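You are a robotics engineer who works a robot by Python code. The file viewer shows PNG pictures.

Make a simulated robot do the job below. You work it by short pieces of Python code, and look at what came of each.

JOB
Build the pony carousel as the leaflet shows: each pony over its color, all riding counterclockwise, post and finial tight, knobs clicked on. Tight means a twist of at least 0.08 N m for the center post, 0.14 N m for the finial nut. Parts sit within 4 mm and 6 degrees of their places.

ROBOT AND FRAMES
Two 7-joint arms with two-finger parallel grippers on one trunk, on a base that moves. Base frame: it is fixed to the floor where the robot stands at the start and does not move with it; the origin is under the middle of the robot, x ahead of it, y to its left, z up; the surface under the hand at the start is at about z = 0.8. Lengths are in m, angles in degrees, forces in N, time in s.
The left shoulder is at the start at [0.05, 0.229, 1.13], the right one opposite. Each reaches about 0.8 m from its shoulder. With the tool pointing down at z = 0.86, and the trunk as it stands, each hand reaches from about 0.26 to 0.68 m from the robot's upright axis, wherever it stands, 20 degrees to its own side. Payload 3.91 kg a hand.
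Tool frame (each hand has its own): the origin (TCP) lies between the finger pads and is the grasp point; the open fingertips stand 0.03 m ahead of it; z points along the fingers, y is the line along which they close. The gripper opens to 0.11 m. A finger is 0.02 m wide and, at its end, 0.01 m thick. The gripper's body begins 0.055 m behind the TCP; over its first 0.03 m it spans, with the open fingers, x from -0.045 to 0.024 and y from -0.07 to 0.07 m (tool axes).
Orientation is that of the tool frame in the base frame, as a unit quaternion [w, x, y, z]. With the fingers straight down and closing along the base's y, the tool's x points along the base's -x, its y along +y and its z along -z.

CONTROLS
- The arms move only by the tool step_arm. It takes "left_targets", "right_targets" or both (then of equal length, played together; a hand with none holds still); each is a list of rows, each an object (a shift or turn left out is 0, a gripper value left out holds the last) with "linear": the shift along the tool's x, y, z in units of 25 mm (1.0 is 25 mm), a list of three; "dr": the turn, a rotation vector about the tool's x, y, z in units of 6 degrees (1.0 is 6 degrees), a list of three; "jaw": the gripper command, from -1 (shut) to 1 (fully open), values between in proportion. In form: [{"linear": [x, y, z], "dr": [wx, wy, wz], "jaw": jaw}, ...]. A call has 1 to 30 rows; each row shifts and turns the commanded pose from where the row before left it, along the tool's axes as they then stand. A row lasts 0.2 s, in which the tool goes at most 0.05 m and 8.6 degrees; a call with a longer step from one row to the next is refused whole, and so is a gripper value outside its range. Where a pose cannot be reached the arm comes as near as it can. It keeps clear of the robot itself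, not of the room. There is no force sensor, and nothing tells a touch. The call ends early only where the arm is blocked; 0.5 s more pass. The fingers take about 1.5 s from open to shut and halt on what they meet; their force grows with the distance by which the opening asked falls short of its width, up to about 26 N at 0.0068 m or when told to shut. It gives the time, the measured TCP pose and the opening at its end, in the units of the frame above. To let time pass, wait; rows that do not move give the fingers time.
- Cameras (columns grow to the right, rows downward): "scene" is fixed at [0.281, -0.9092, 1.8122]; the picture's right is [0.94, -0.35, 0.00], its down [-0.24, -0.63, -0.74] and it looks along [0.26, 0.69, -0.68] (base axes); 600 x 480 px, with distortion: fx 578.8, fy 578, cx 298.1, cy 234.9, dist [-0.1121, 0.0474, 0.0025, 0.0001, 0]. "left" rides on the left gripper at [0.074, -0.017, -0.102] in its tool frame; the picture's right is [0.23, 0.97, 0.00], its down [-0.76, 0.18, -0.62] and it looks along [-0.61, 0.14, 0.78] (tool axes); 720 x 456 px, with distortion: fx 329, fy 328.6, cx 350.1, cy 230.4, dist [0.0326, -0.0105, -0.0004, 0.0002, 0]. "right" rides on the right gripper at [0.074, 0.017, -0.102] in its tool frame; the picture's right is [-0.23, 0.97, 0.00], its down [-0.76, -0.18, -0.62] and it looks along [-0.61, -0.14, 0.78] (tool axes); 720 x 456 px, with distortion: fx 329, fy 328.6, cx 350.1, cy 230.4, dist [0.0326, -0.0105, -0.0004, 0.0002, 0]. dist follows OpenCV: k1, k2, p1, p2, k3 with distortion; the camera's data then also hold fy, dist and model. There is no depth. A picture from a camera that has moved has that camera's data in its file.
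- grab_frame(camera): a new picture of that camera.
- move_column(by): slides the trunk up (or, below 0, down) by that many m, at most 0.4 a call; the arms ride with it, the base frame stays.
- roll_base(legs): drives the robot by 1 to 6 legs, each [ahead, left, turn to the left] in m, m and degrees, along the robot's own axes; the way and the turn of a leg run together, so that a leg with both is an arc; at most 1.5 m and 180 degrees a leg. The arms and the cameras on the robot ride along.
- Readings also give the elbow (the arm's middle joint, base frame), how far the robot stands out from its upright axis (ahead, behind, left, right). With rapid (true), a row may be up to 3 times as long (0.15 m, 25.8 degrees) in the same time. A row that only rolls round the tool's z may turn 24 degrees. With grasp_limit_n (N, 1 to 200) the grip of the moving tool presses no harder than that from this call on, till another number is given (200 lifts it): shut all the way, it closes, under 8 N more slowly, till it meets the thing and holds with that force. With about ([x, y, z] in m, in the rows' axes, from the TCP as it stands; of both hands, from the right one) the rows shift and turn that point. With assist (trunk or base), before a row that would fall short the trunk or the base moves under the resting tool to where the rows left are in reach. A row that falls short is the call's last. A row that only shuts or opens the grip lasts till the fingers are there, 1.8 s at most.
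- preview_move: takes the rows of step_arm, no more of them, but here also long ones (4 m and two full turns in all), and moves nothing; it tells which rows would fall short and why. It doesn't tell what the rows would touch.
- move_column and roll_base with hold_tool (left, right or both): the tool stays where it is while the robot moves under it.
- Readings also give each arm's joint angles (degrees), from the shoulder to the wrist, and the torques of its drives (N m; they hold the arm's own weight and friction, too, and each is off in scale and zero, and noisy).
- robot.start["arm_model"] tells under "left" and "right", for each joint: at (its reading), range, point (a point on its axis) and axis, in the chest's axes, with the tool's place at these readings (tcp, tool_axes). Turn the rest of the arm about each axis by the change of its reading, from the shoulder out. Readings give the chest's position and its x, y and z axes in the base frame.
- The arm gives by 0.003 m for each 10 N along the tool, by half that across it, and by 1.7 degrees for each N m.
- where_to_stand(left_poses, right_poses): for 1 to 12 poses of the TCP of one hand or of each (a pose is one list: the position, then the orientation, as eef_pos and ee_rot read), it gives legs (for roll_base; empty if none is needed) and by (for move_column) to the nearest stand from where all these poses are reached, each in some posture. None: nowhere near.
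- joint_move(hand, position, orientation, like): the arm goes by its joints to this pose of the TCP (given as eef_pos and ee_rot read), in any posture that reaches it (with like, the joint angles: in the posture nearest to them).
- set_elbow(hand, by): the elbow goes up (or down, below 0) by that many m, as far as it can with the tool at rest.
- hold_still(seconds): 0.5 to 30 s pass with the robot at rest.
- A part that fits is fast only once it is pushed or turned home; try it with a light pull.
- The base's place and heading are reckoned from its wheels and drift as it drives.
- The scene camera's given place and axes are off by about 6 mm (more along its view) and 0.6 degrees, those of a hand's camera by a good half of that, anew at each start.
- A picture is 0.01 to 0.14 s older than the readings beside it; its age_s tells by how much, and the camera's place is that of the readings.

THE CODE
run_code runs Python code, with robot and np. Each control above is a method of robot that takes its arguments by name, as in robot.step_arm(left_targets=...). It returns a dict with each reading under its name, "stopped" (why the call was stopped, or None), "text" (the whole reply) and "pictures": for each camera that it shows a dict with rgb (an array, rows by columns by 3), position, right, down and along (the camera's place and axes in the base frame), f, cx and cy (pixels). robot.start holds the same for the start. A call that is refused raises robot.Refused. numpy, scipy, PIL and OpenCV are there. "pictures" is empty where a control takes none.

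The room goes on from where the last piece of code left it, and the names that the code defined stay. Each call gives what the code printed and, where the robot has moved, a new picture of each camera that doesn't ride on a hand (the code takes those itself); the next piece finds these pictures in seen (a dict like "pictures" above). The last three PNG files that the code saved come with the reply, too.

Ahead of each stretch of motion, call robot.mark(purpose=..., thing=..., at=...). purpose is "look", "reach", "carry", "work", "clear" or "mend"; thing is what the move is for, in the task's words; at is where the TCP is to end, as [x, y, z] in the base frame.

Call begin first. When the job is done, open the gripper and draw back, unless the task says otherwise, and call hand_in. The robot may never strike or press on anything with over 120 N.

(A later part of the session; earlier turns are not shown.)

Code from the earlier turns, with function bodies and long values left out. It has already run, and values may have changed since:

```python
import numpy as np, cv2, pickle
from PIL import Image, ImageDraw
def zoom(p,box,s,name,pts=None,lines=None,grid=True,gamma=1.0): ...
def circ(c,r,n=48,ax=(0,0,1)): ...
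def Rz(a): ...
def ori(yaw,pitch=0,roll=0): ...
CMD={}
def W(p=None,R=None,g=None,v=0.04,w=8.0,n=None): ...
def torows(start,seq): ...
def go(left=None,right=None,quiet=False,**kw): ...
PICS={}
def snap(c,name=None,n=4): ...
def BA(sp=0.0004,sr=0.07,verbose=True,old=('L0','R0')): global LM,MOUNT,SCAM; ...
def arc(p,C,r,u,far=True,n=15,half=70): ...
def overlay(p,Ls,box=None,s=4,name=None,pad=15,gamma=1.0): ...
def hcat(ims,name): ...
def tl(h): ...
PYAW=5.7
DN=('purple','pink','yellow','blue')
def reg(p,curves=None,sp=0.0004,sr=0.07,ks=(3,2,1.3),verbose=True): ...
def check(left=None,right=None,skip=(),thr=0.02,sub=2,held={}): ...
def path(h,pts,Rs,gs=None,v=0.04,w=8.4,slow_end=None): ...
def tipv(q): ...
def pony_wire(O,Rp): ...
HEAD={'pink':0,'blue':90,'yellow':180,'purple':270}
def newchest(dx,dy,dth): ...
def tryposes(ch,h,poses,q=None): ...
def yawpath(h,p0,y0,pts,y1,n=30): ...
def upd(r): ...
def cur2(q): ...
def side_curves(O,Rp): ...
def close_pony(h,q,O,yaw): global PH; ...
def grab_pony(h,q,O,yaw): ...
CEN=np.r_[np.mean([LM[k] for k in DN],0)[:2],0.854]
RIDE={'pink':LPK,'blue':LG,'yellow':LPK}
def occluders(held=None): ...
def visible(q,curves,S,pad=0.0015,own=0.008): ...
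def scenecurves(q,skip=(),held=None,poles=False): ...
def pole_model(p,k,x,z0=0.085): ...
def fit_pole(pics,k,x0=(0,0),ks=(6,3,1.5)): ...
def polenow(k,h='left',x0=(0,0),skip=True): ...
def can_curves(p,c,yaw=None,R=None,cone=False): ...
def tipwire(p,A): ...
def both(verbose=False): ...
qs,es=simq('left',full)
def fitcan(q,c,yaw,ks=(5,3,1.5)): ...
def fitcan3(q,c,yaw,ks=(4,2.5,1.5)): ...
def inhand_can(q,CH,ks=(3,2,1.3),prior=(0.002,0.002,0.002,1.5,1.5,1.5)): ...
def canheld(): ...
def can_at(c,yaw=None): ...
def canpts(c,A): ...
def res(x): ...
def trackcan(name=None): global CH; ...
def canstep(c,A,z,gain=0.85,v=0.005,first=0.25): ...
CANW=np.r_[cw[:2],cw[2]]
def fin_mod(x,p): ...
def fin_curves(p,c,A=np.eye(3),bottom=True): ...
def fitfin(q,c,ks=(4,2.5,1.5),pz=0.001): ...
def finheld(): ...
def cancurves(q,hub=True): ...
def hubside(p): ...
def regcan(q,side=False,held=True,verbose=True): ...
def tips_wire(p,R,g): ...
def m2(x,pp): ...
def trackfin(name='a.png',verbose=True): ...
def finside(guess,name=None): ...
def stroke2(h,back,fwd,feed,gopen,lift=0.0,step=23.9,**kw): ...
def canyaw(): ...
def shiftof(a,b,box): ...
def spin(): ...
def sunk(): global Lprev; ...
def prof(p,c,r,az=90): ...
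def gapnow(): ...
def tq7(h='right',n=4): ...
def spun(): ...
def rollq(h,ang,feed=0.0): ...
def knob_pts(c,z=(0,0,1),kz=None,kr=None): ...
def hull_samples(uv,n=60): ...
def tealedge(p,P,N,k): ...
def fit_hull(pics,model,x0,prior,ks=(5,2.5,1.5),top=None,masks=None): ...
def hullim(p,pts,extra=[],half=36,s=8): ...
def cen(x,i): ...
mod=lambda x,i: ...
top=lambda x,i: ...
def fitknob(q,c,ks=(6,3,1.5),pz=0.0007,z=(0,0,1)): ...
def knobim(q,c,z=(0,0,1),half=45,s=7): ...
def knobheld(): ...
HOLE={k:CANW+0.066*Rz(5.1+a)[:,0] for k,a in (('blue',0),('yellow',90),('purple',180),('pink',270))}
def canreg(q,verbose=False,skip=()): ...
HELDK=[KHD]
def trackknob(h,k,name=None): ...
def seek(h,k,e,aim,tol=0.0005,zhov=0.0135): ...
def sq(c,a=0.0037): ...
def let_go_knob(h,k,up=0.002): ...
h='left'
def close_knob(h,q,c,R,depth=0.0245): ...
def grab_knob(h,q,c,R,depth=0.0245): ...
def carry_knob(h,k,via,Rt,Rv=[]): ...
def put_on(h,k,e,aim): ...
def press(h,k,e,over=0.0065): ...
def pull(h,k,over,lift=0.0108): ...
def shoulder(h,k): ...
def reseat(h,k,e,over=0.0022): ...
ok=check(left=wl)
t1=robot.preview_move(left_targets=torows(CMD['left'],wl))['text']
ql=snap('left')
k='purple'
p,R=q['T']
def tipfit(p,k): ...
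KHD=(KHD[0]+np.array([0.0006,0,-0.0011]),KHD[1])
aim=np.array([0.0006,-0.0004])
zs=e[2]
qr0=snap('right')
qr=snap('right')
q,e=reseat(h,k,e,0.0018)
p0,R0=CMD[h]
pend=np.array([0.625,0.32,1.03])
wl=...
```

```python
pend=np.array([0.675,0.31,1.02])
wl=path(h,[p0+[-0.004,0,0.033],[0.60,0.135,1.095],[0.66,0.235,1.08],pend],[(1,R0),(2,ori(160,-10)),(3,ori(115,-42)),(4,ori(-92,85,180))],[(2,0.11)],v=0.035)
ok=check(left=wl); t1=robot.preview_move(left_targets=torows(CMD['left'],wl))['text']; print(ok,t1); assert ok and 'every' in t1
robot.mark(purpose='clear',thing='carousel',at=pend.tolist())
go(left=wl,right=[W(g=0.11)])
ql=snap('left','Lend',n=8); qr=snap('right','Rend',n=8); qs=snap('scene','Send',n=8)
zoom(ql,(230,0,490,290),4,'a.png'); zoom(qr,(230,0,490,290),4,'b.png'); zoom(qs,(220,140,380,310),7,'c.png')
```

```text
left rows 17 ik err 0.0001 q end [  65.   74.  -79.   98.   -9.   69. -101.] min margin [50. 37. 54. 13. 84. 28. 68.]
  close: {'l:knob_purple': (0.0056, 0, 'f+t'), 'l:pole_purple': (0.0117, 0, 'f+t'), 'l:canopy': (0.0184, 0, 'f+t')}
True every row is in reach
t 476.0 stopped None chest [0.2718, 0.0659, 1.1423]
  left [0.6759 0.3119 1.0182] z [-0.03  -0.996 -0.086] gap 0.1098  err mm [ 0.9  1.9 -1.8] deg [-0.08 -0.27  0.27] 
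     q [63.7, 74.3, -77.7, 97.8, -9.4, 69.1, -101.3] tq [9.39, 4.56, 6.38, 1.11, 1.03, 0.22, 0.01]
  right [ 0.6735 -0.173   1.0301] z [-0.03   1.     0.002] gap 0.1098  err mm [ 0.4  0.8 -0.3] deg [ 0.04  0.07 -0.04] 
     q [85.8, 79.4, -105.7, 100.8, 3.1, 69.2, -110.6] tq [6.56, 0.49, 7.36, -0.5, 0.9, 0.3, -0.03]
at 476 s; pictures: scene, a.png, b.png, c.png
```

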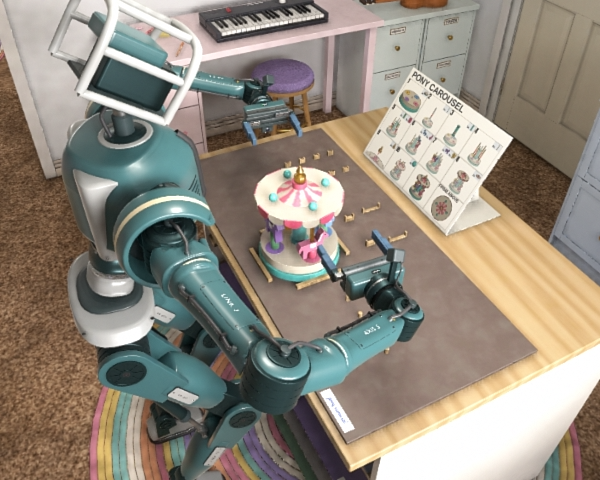

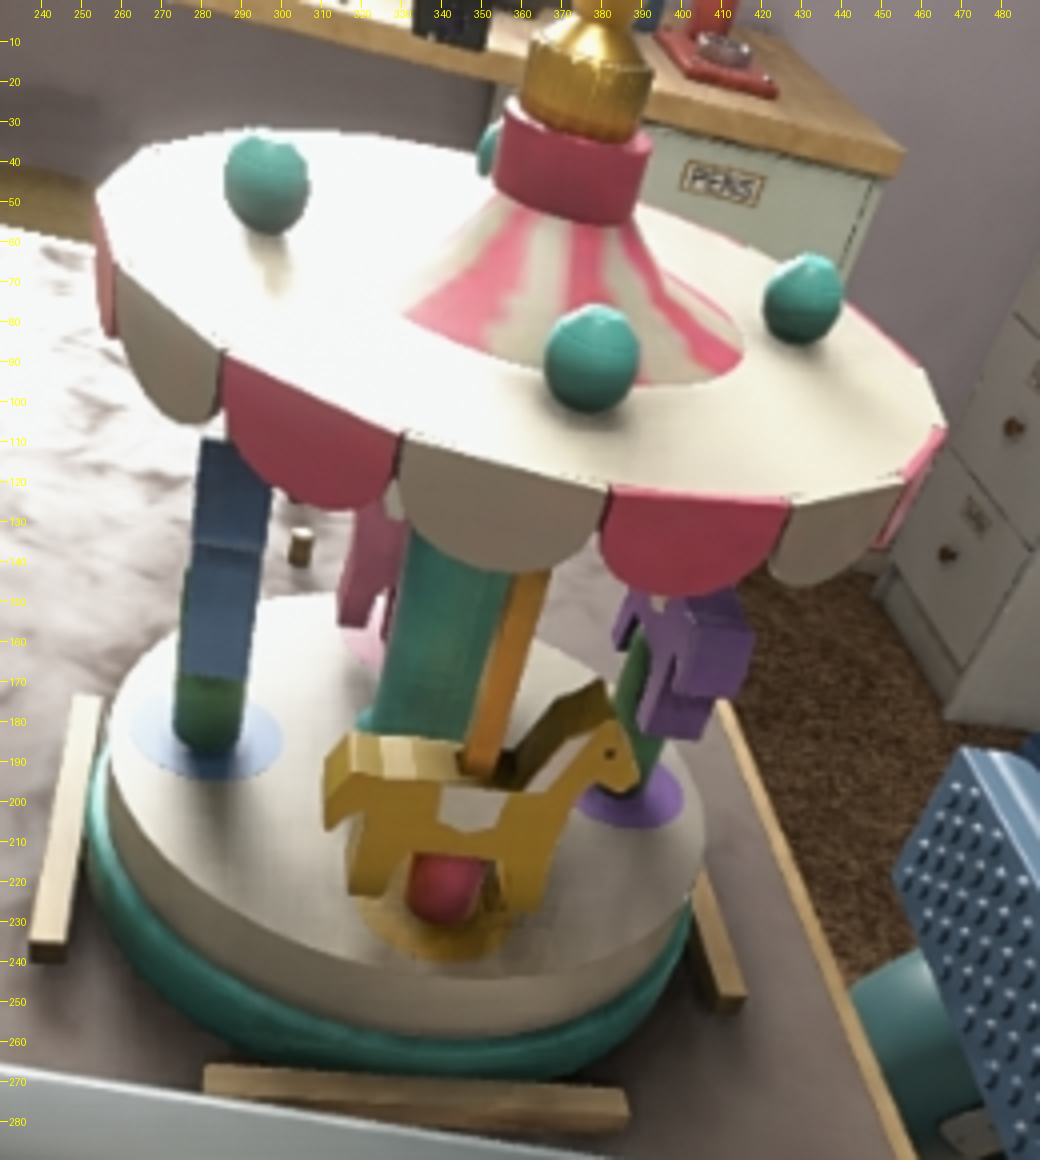

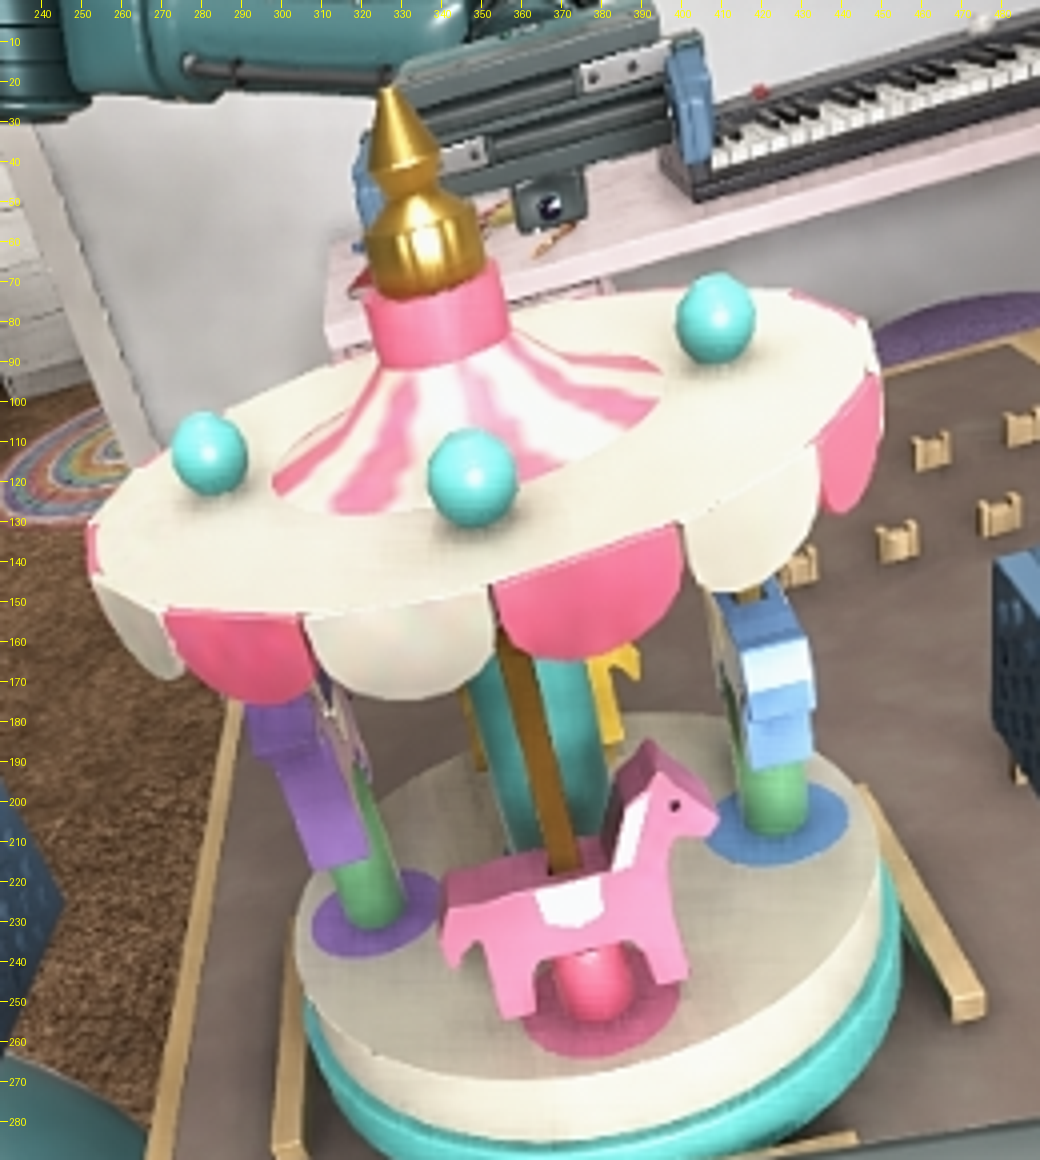

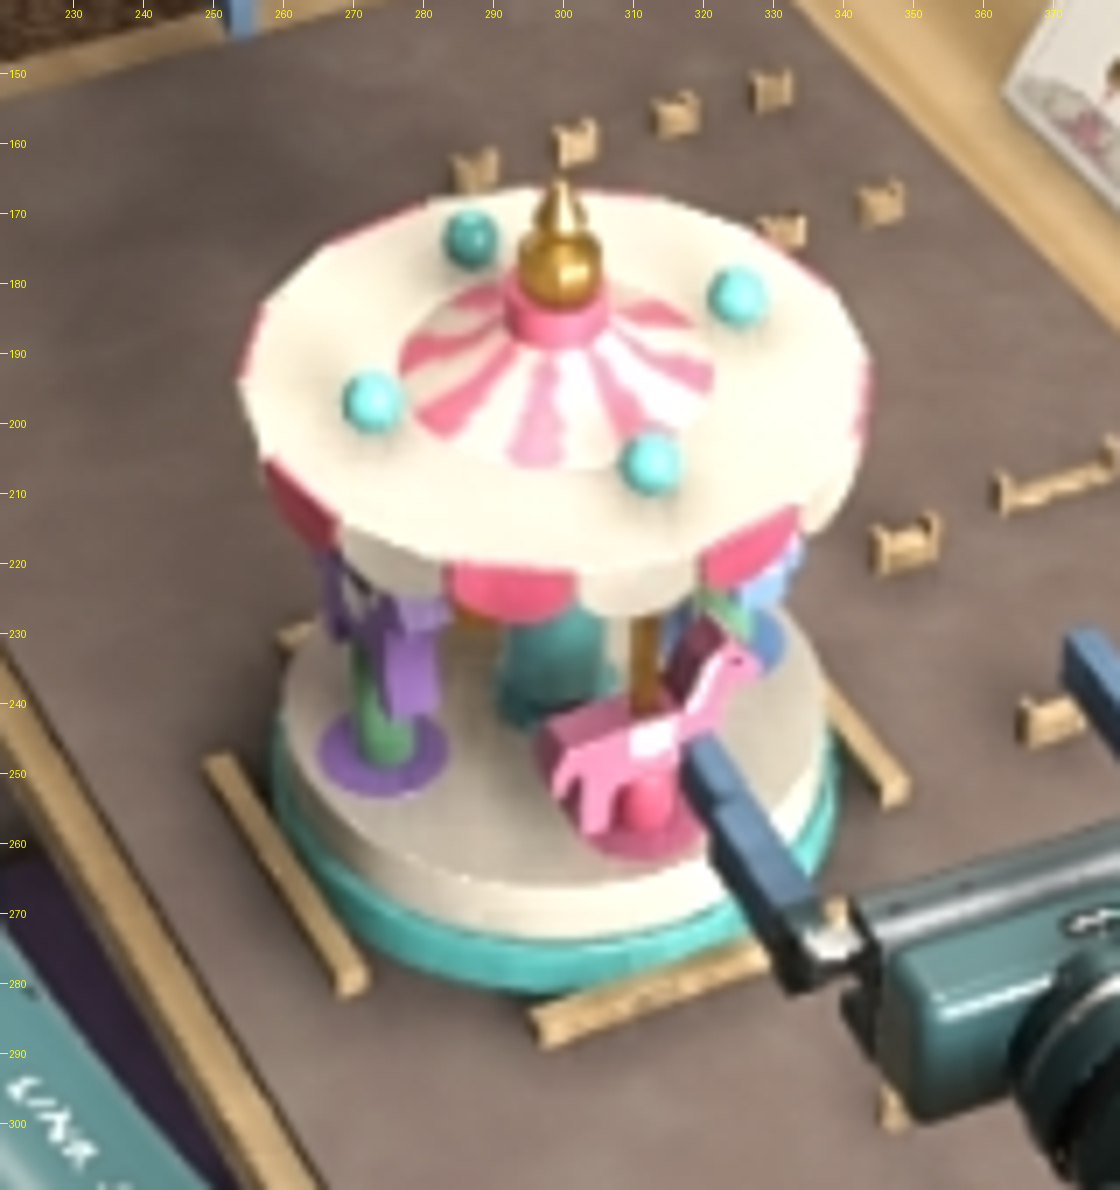

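```python
for q in (ql,qr):
    S=occluders(); cs=visible(q,[circ(LM[k],0.0229,60) for k in DN]+[circ(CEN,0.095,200)],S)+hubside(q)+[arc(q,CANW,0.0519,(0,0,1),False,40)]; reg(q,cs,sp=0.001,sr=0.1)
for k,ps in (('blue',[ql,qr]),('purple',[ql,qr]),('pink',[qr]),('yellow',[ql])):
    c0=HOLE[k]+[0,0,0.0008]; x,info=fit_hull(ps,lambda x,i:knob_pts(c0+x),np.zeros(3),[0.002,0.002 if len(ps)>1 else 0.0005,0.002],ks=(3,1.5)); print(k,'knob rel hole mm',((c0+x-HOLE[k])*1e3).round(1),info)
def wires(): 
    out=[]
    for k in DN: out+=pony_wire(np.r_[LM[k][:2],0.854+RIDE[k]-0.019],Rz(PYAW+HEAD[k]))+[circ(LM[k],0.0095)]
    return out
overlay(ql,wires(),box=(255,100,435,260),s=7,name='a.png'); overlay(qr,wires(),box=(280,130,460,280),s=7,name='b.png')
A=PICS['S0']['rgb'].astype(int); B=qs['rgb'].astype(int); hcat([Image.fromarray(PICS['S0']['rgb']),Image.fromarray(qs['rgb'])],'c.png')
```

```text
reg left [0.97 0.49 0.35] [-0.05  0.12  0.04] 351 0.24 0.86
reg right [ 0.49 -1.68  0.12] [-0.07  0.14  0.01] 357 0.28 0.86
blue knob rel hole mm [ 0.2 -1.2  1. ] {'n': 115, 'mad': 0.37, 'inl': 0.7}
purple knob rel hole mm [-0.2 -0.6  1.2] {'n': 120, 'mad': 0.24, 'inl': 0.93}
pink knob rel hole mm [0.1 0.  0.7] {'n': 60, 'mad': 0.17, 'inl': 1.0}
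yellow knob rel hole mm [-0.3 -0.2  1.1] {'n': 60, 'mad': 0.2, 'inl': 0.85}
at 476 s; pictures: a.png, b.png, c.png
```

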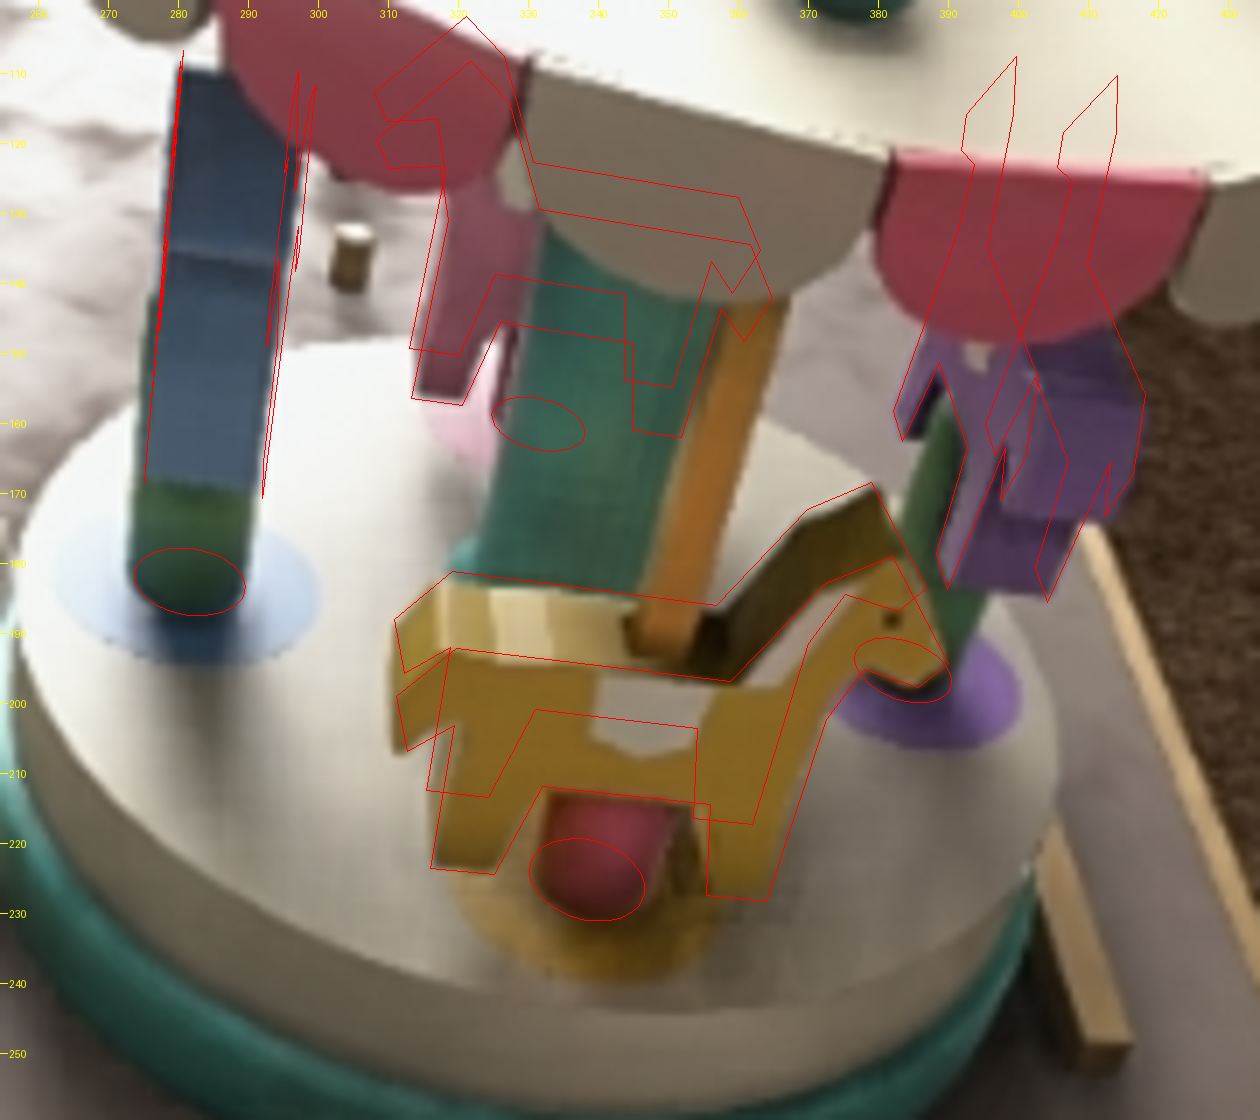

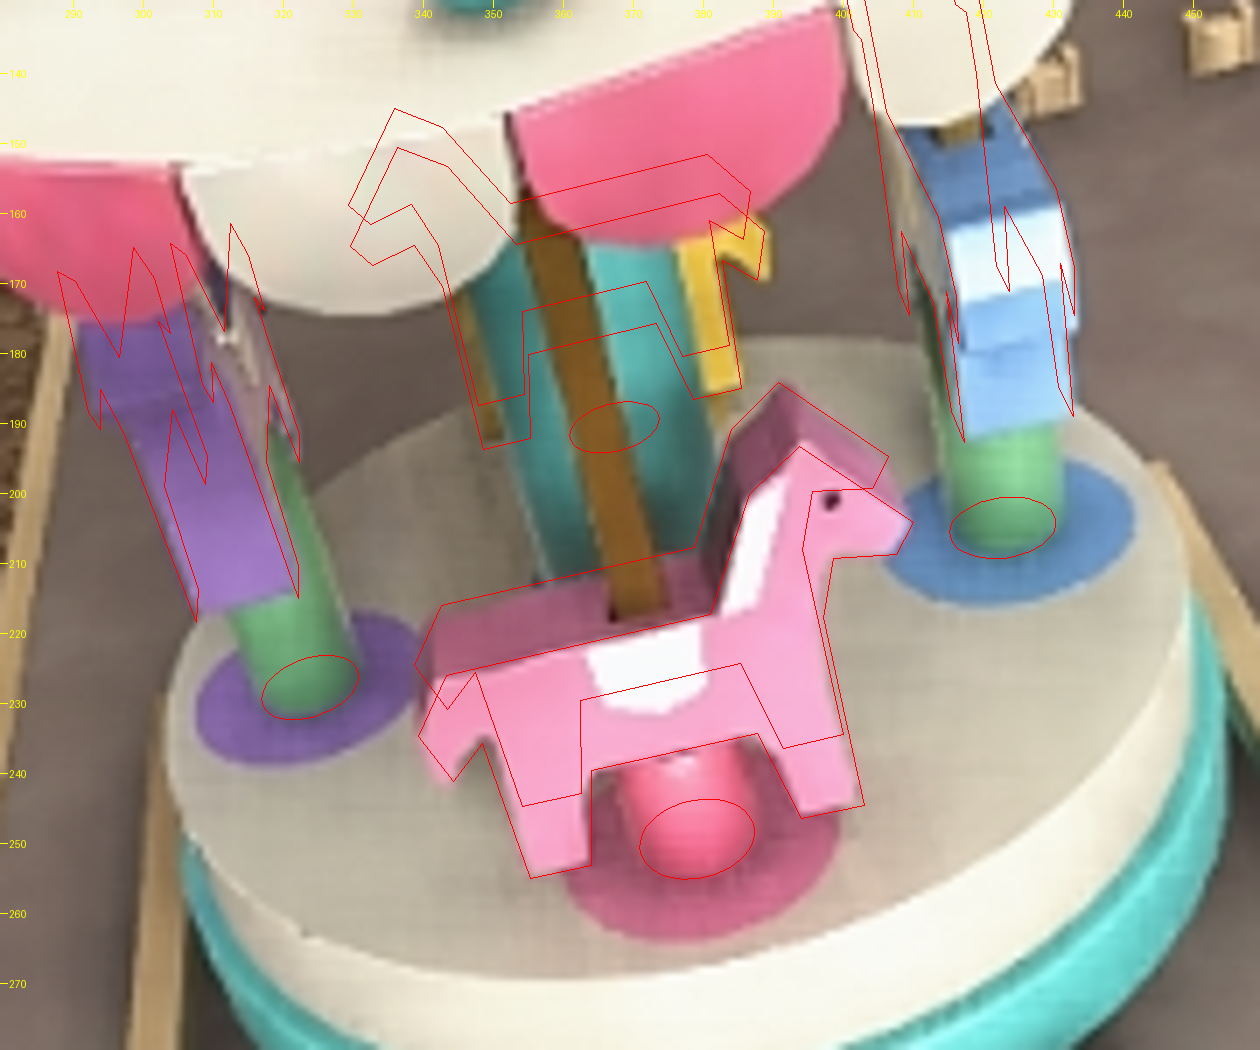

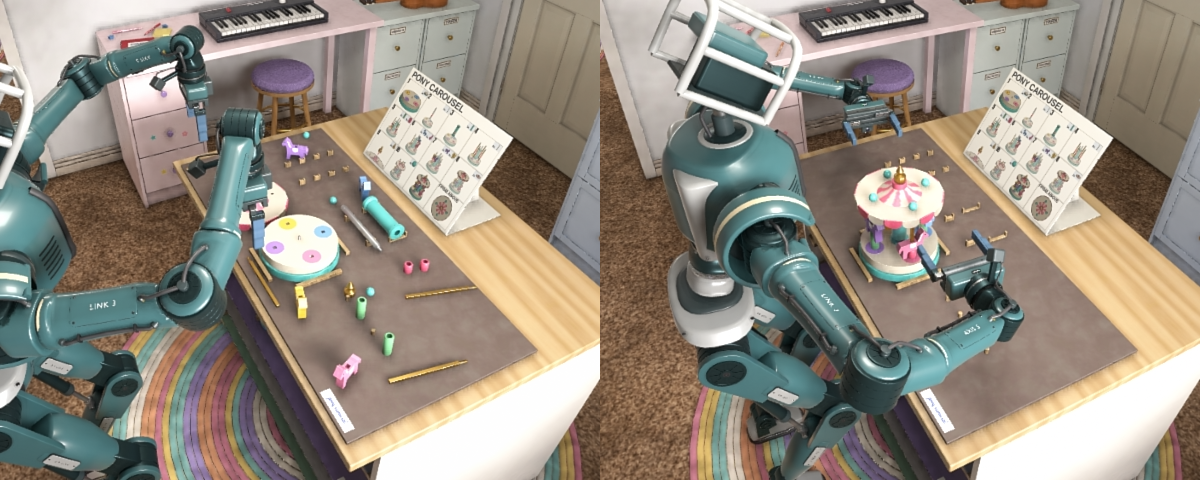

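Request:
hand_in()

```text
Handed in.
```

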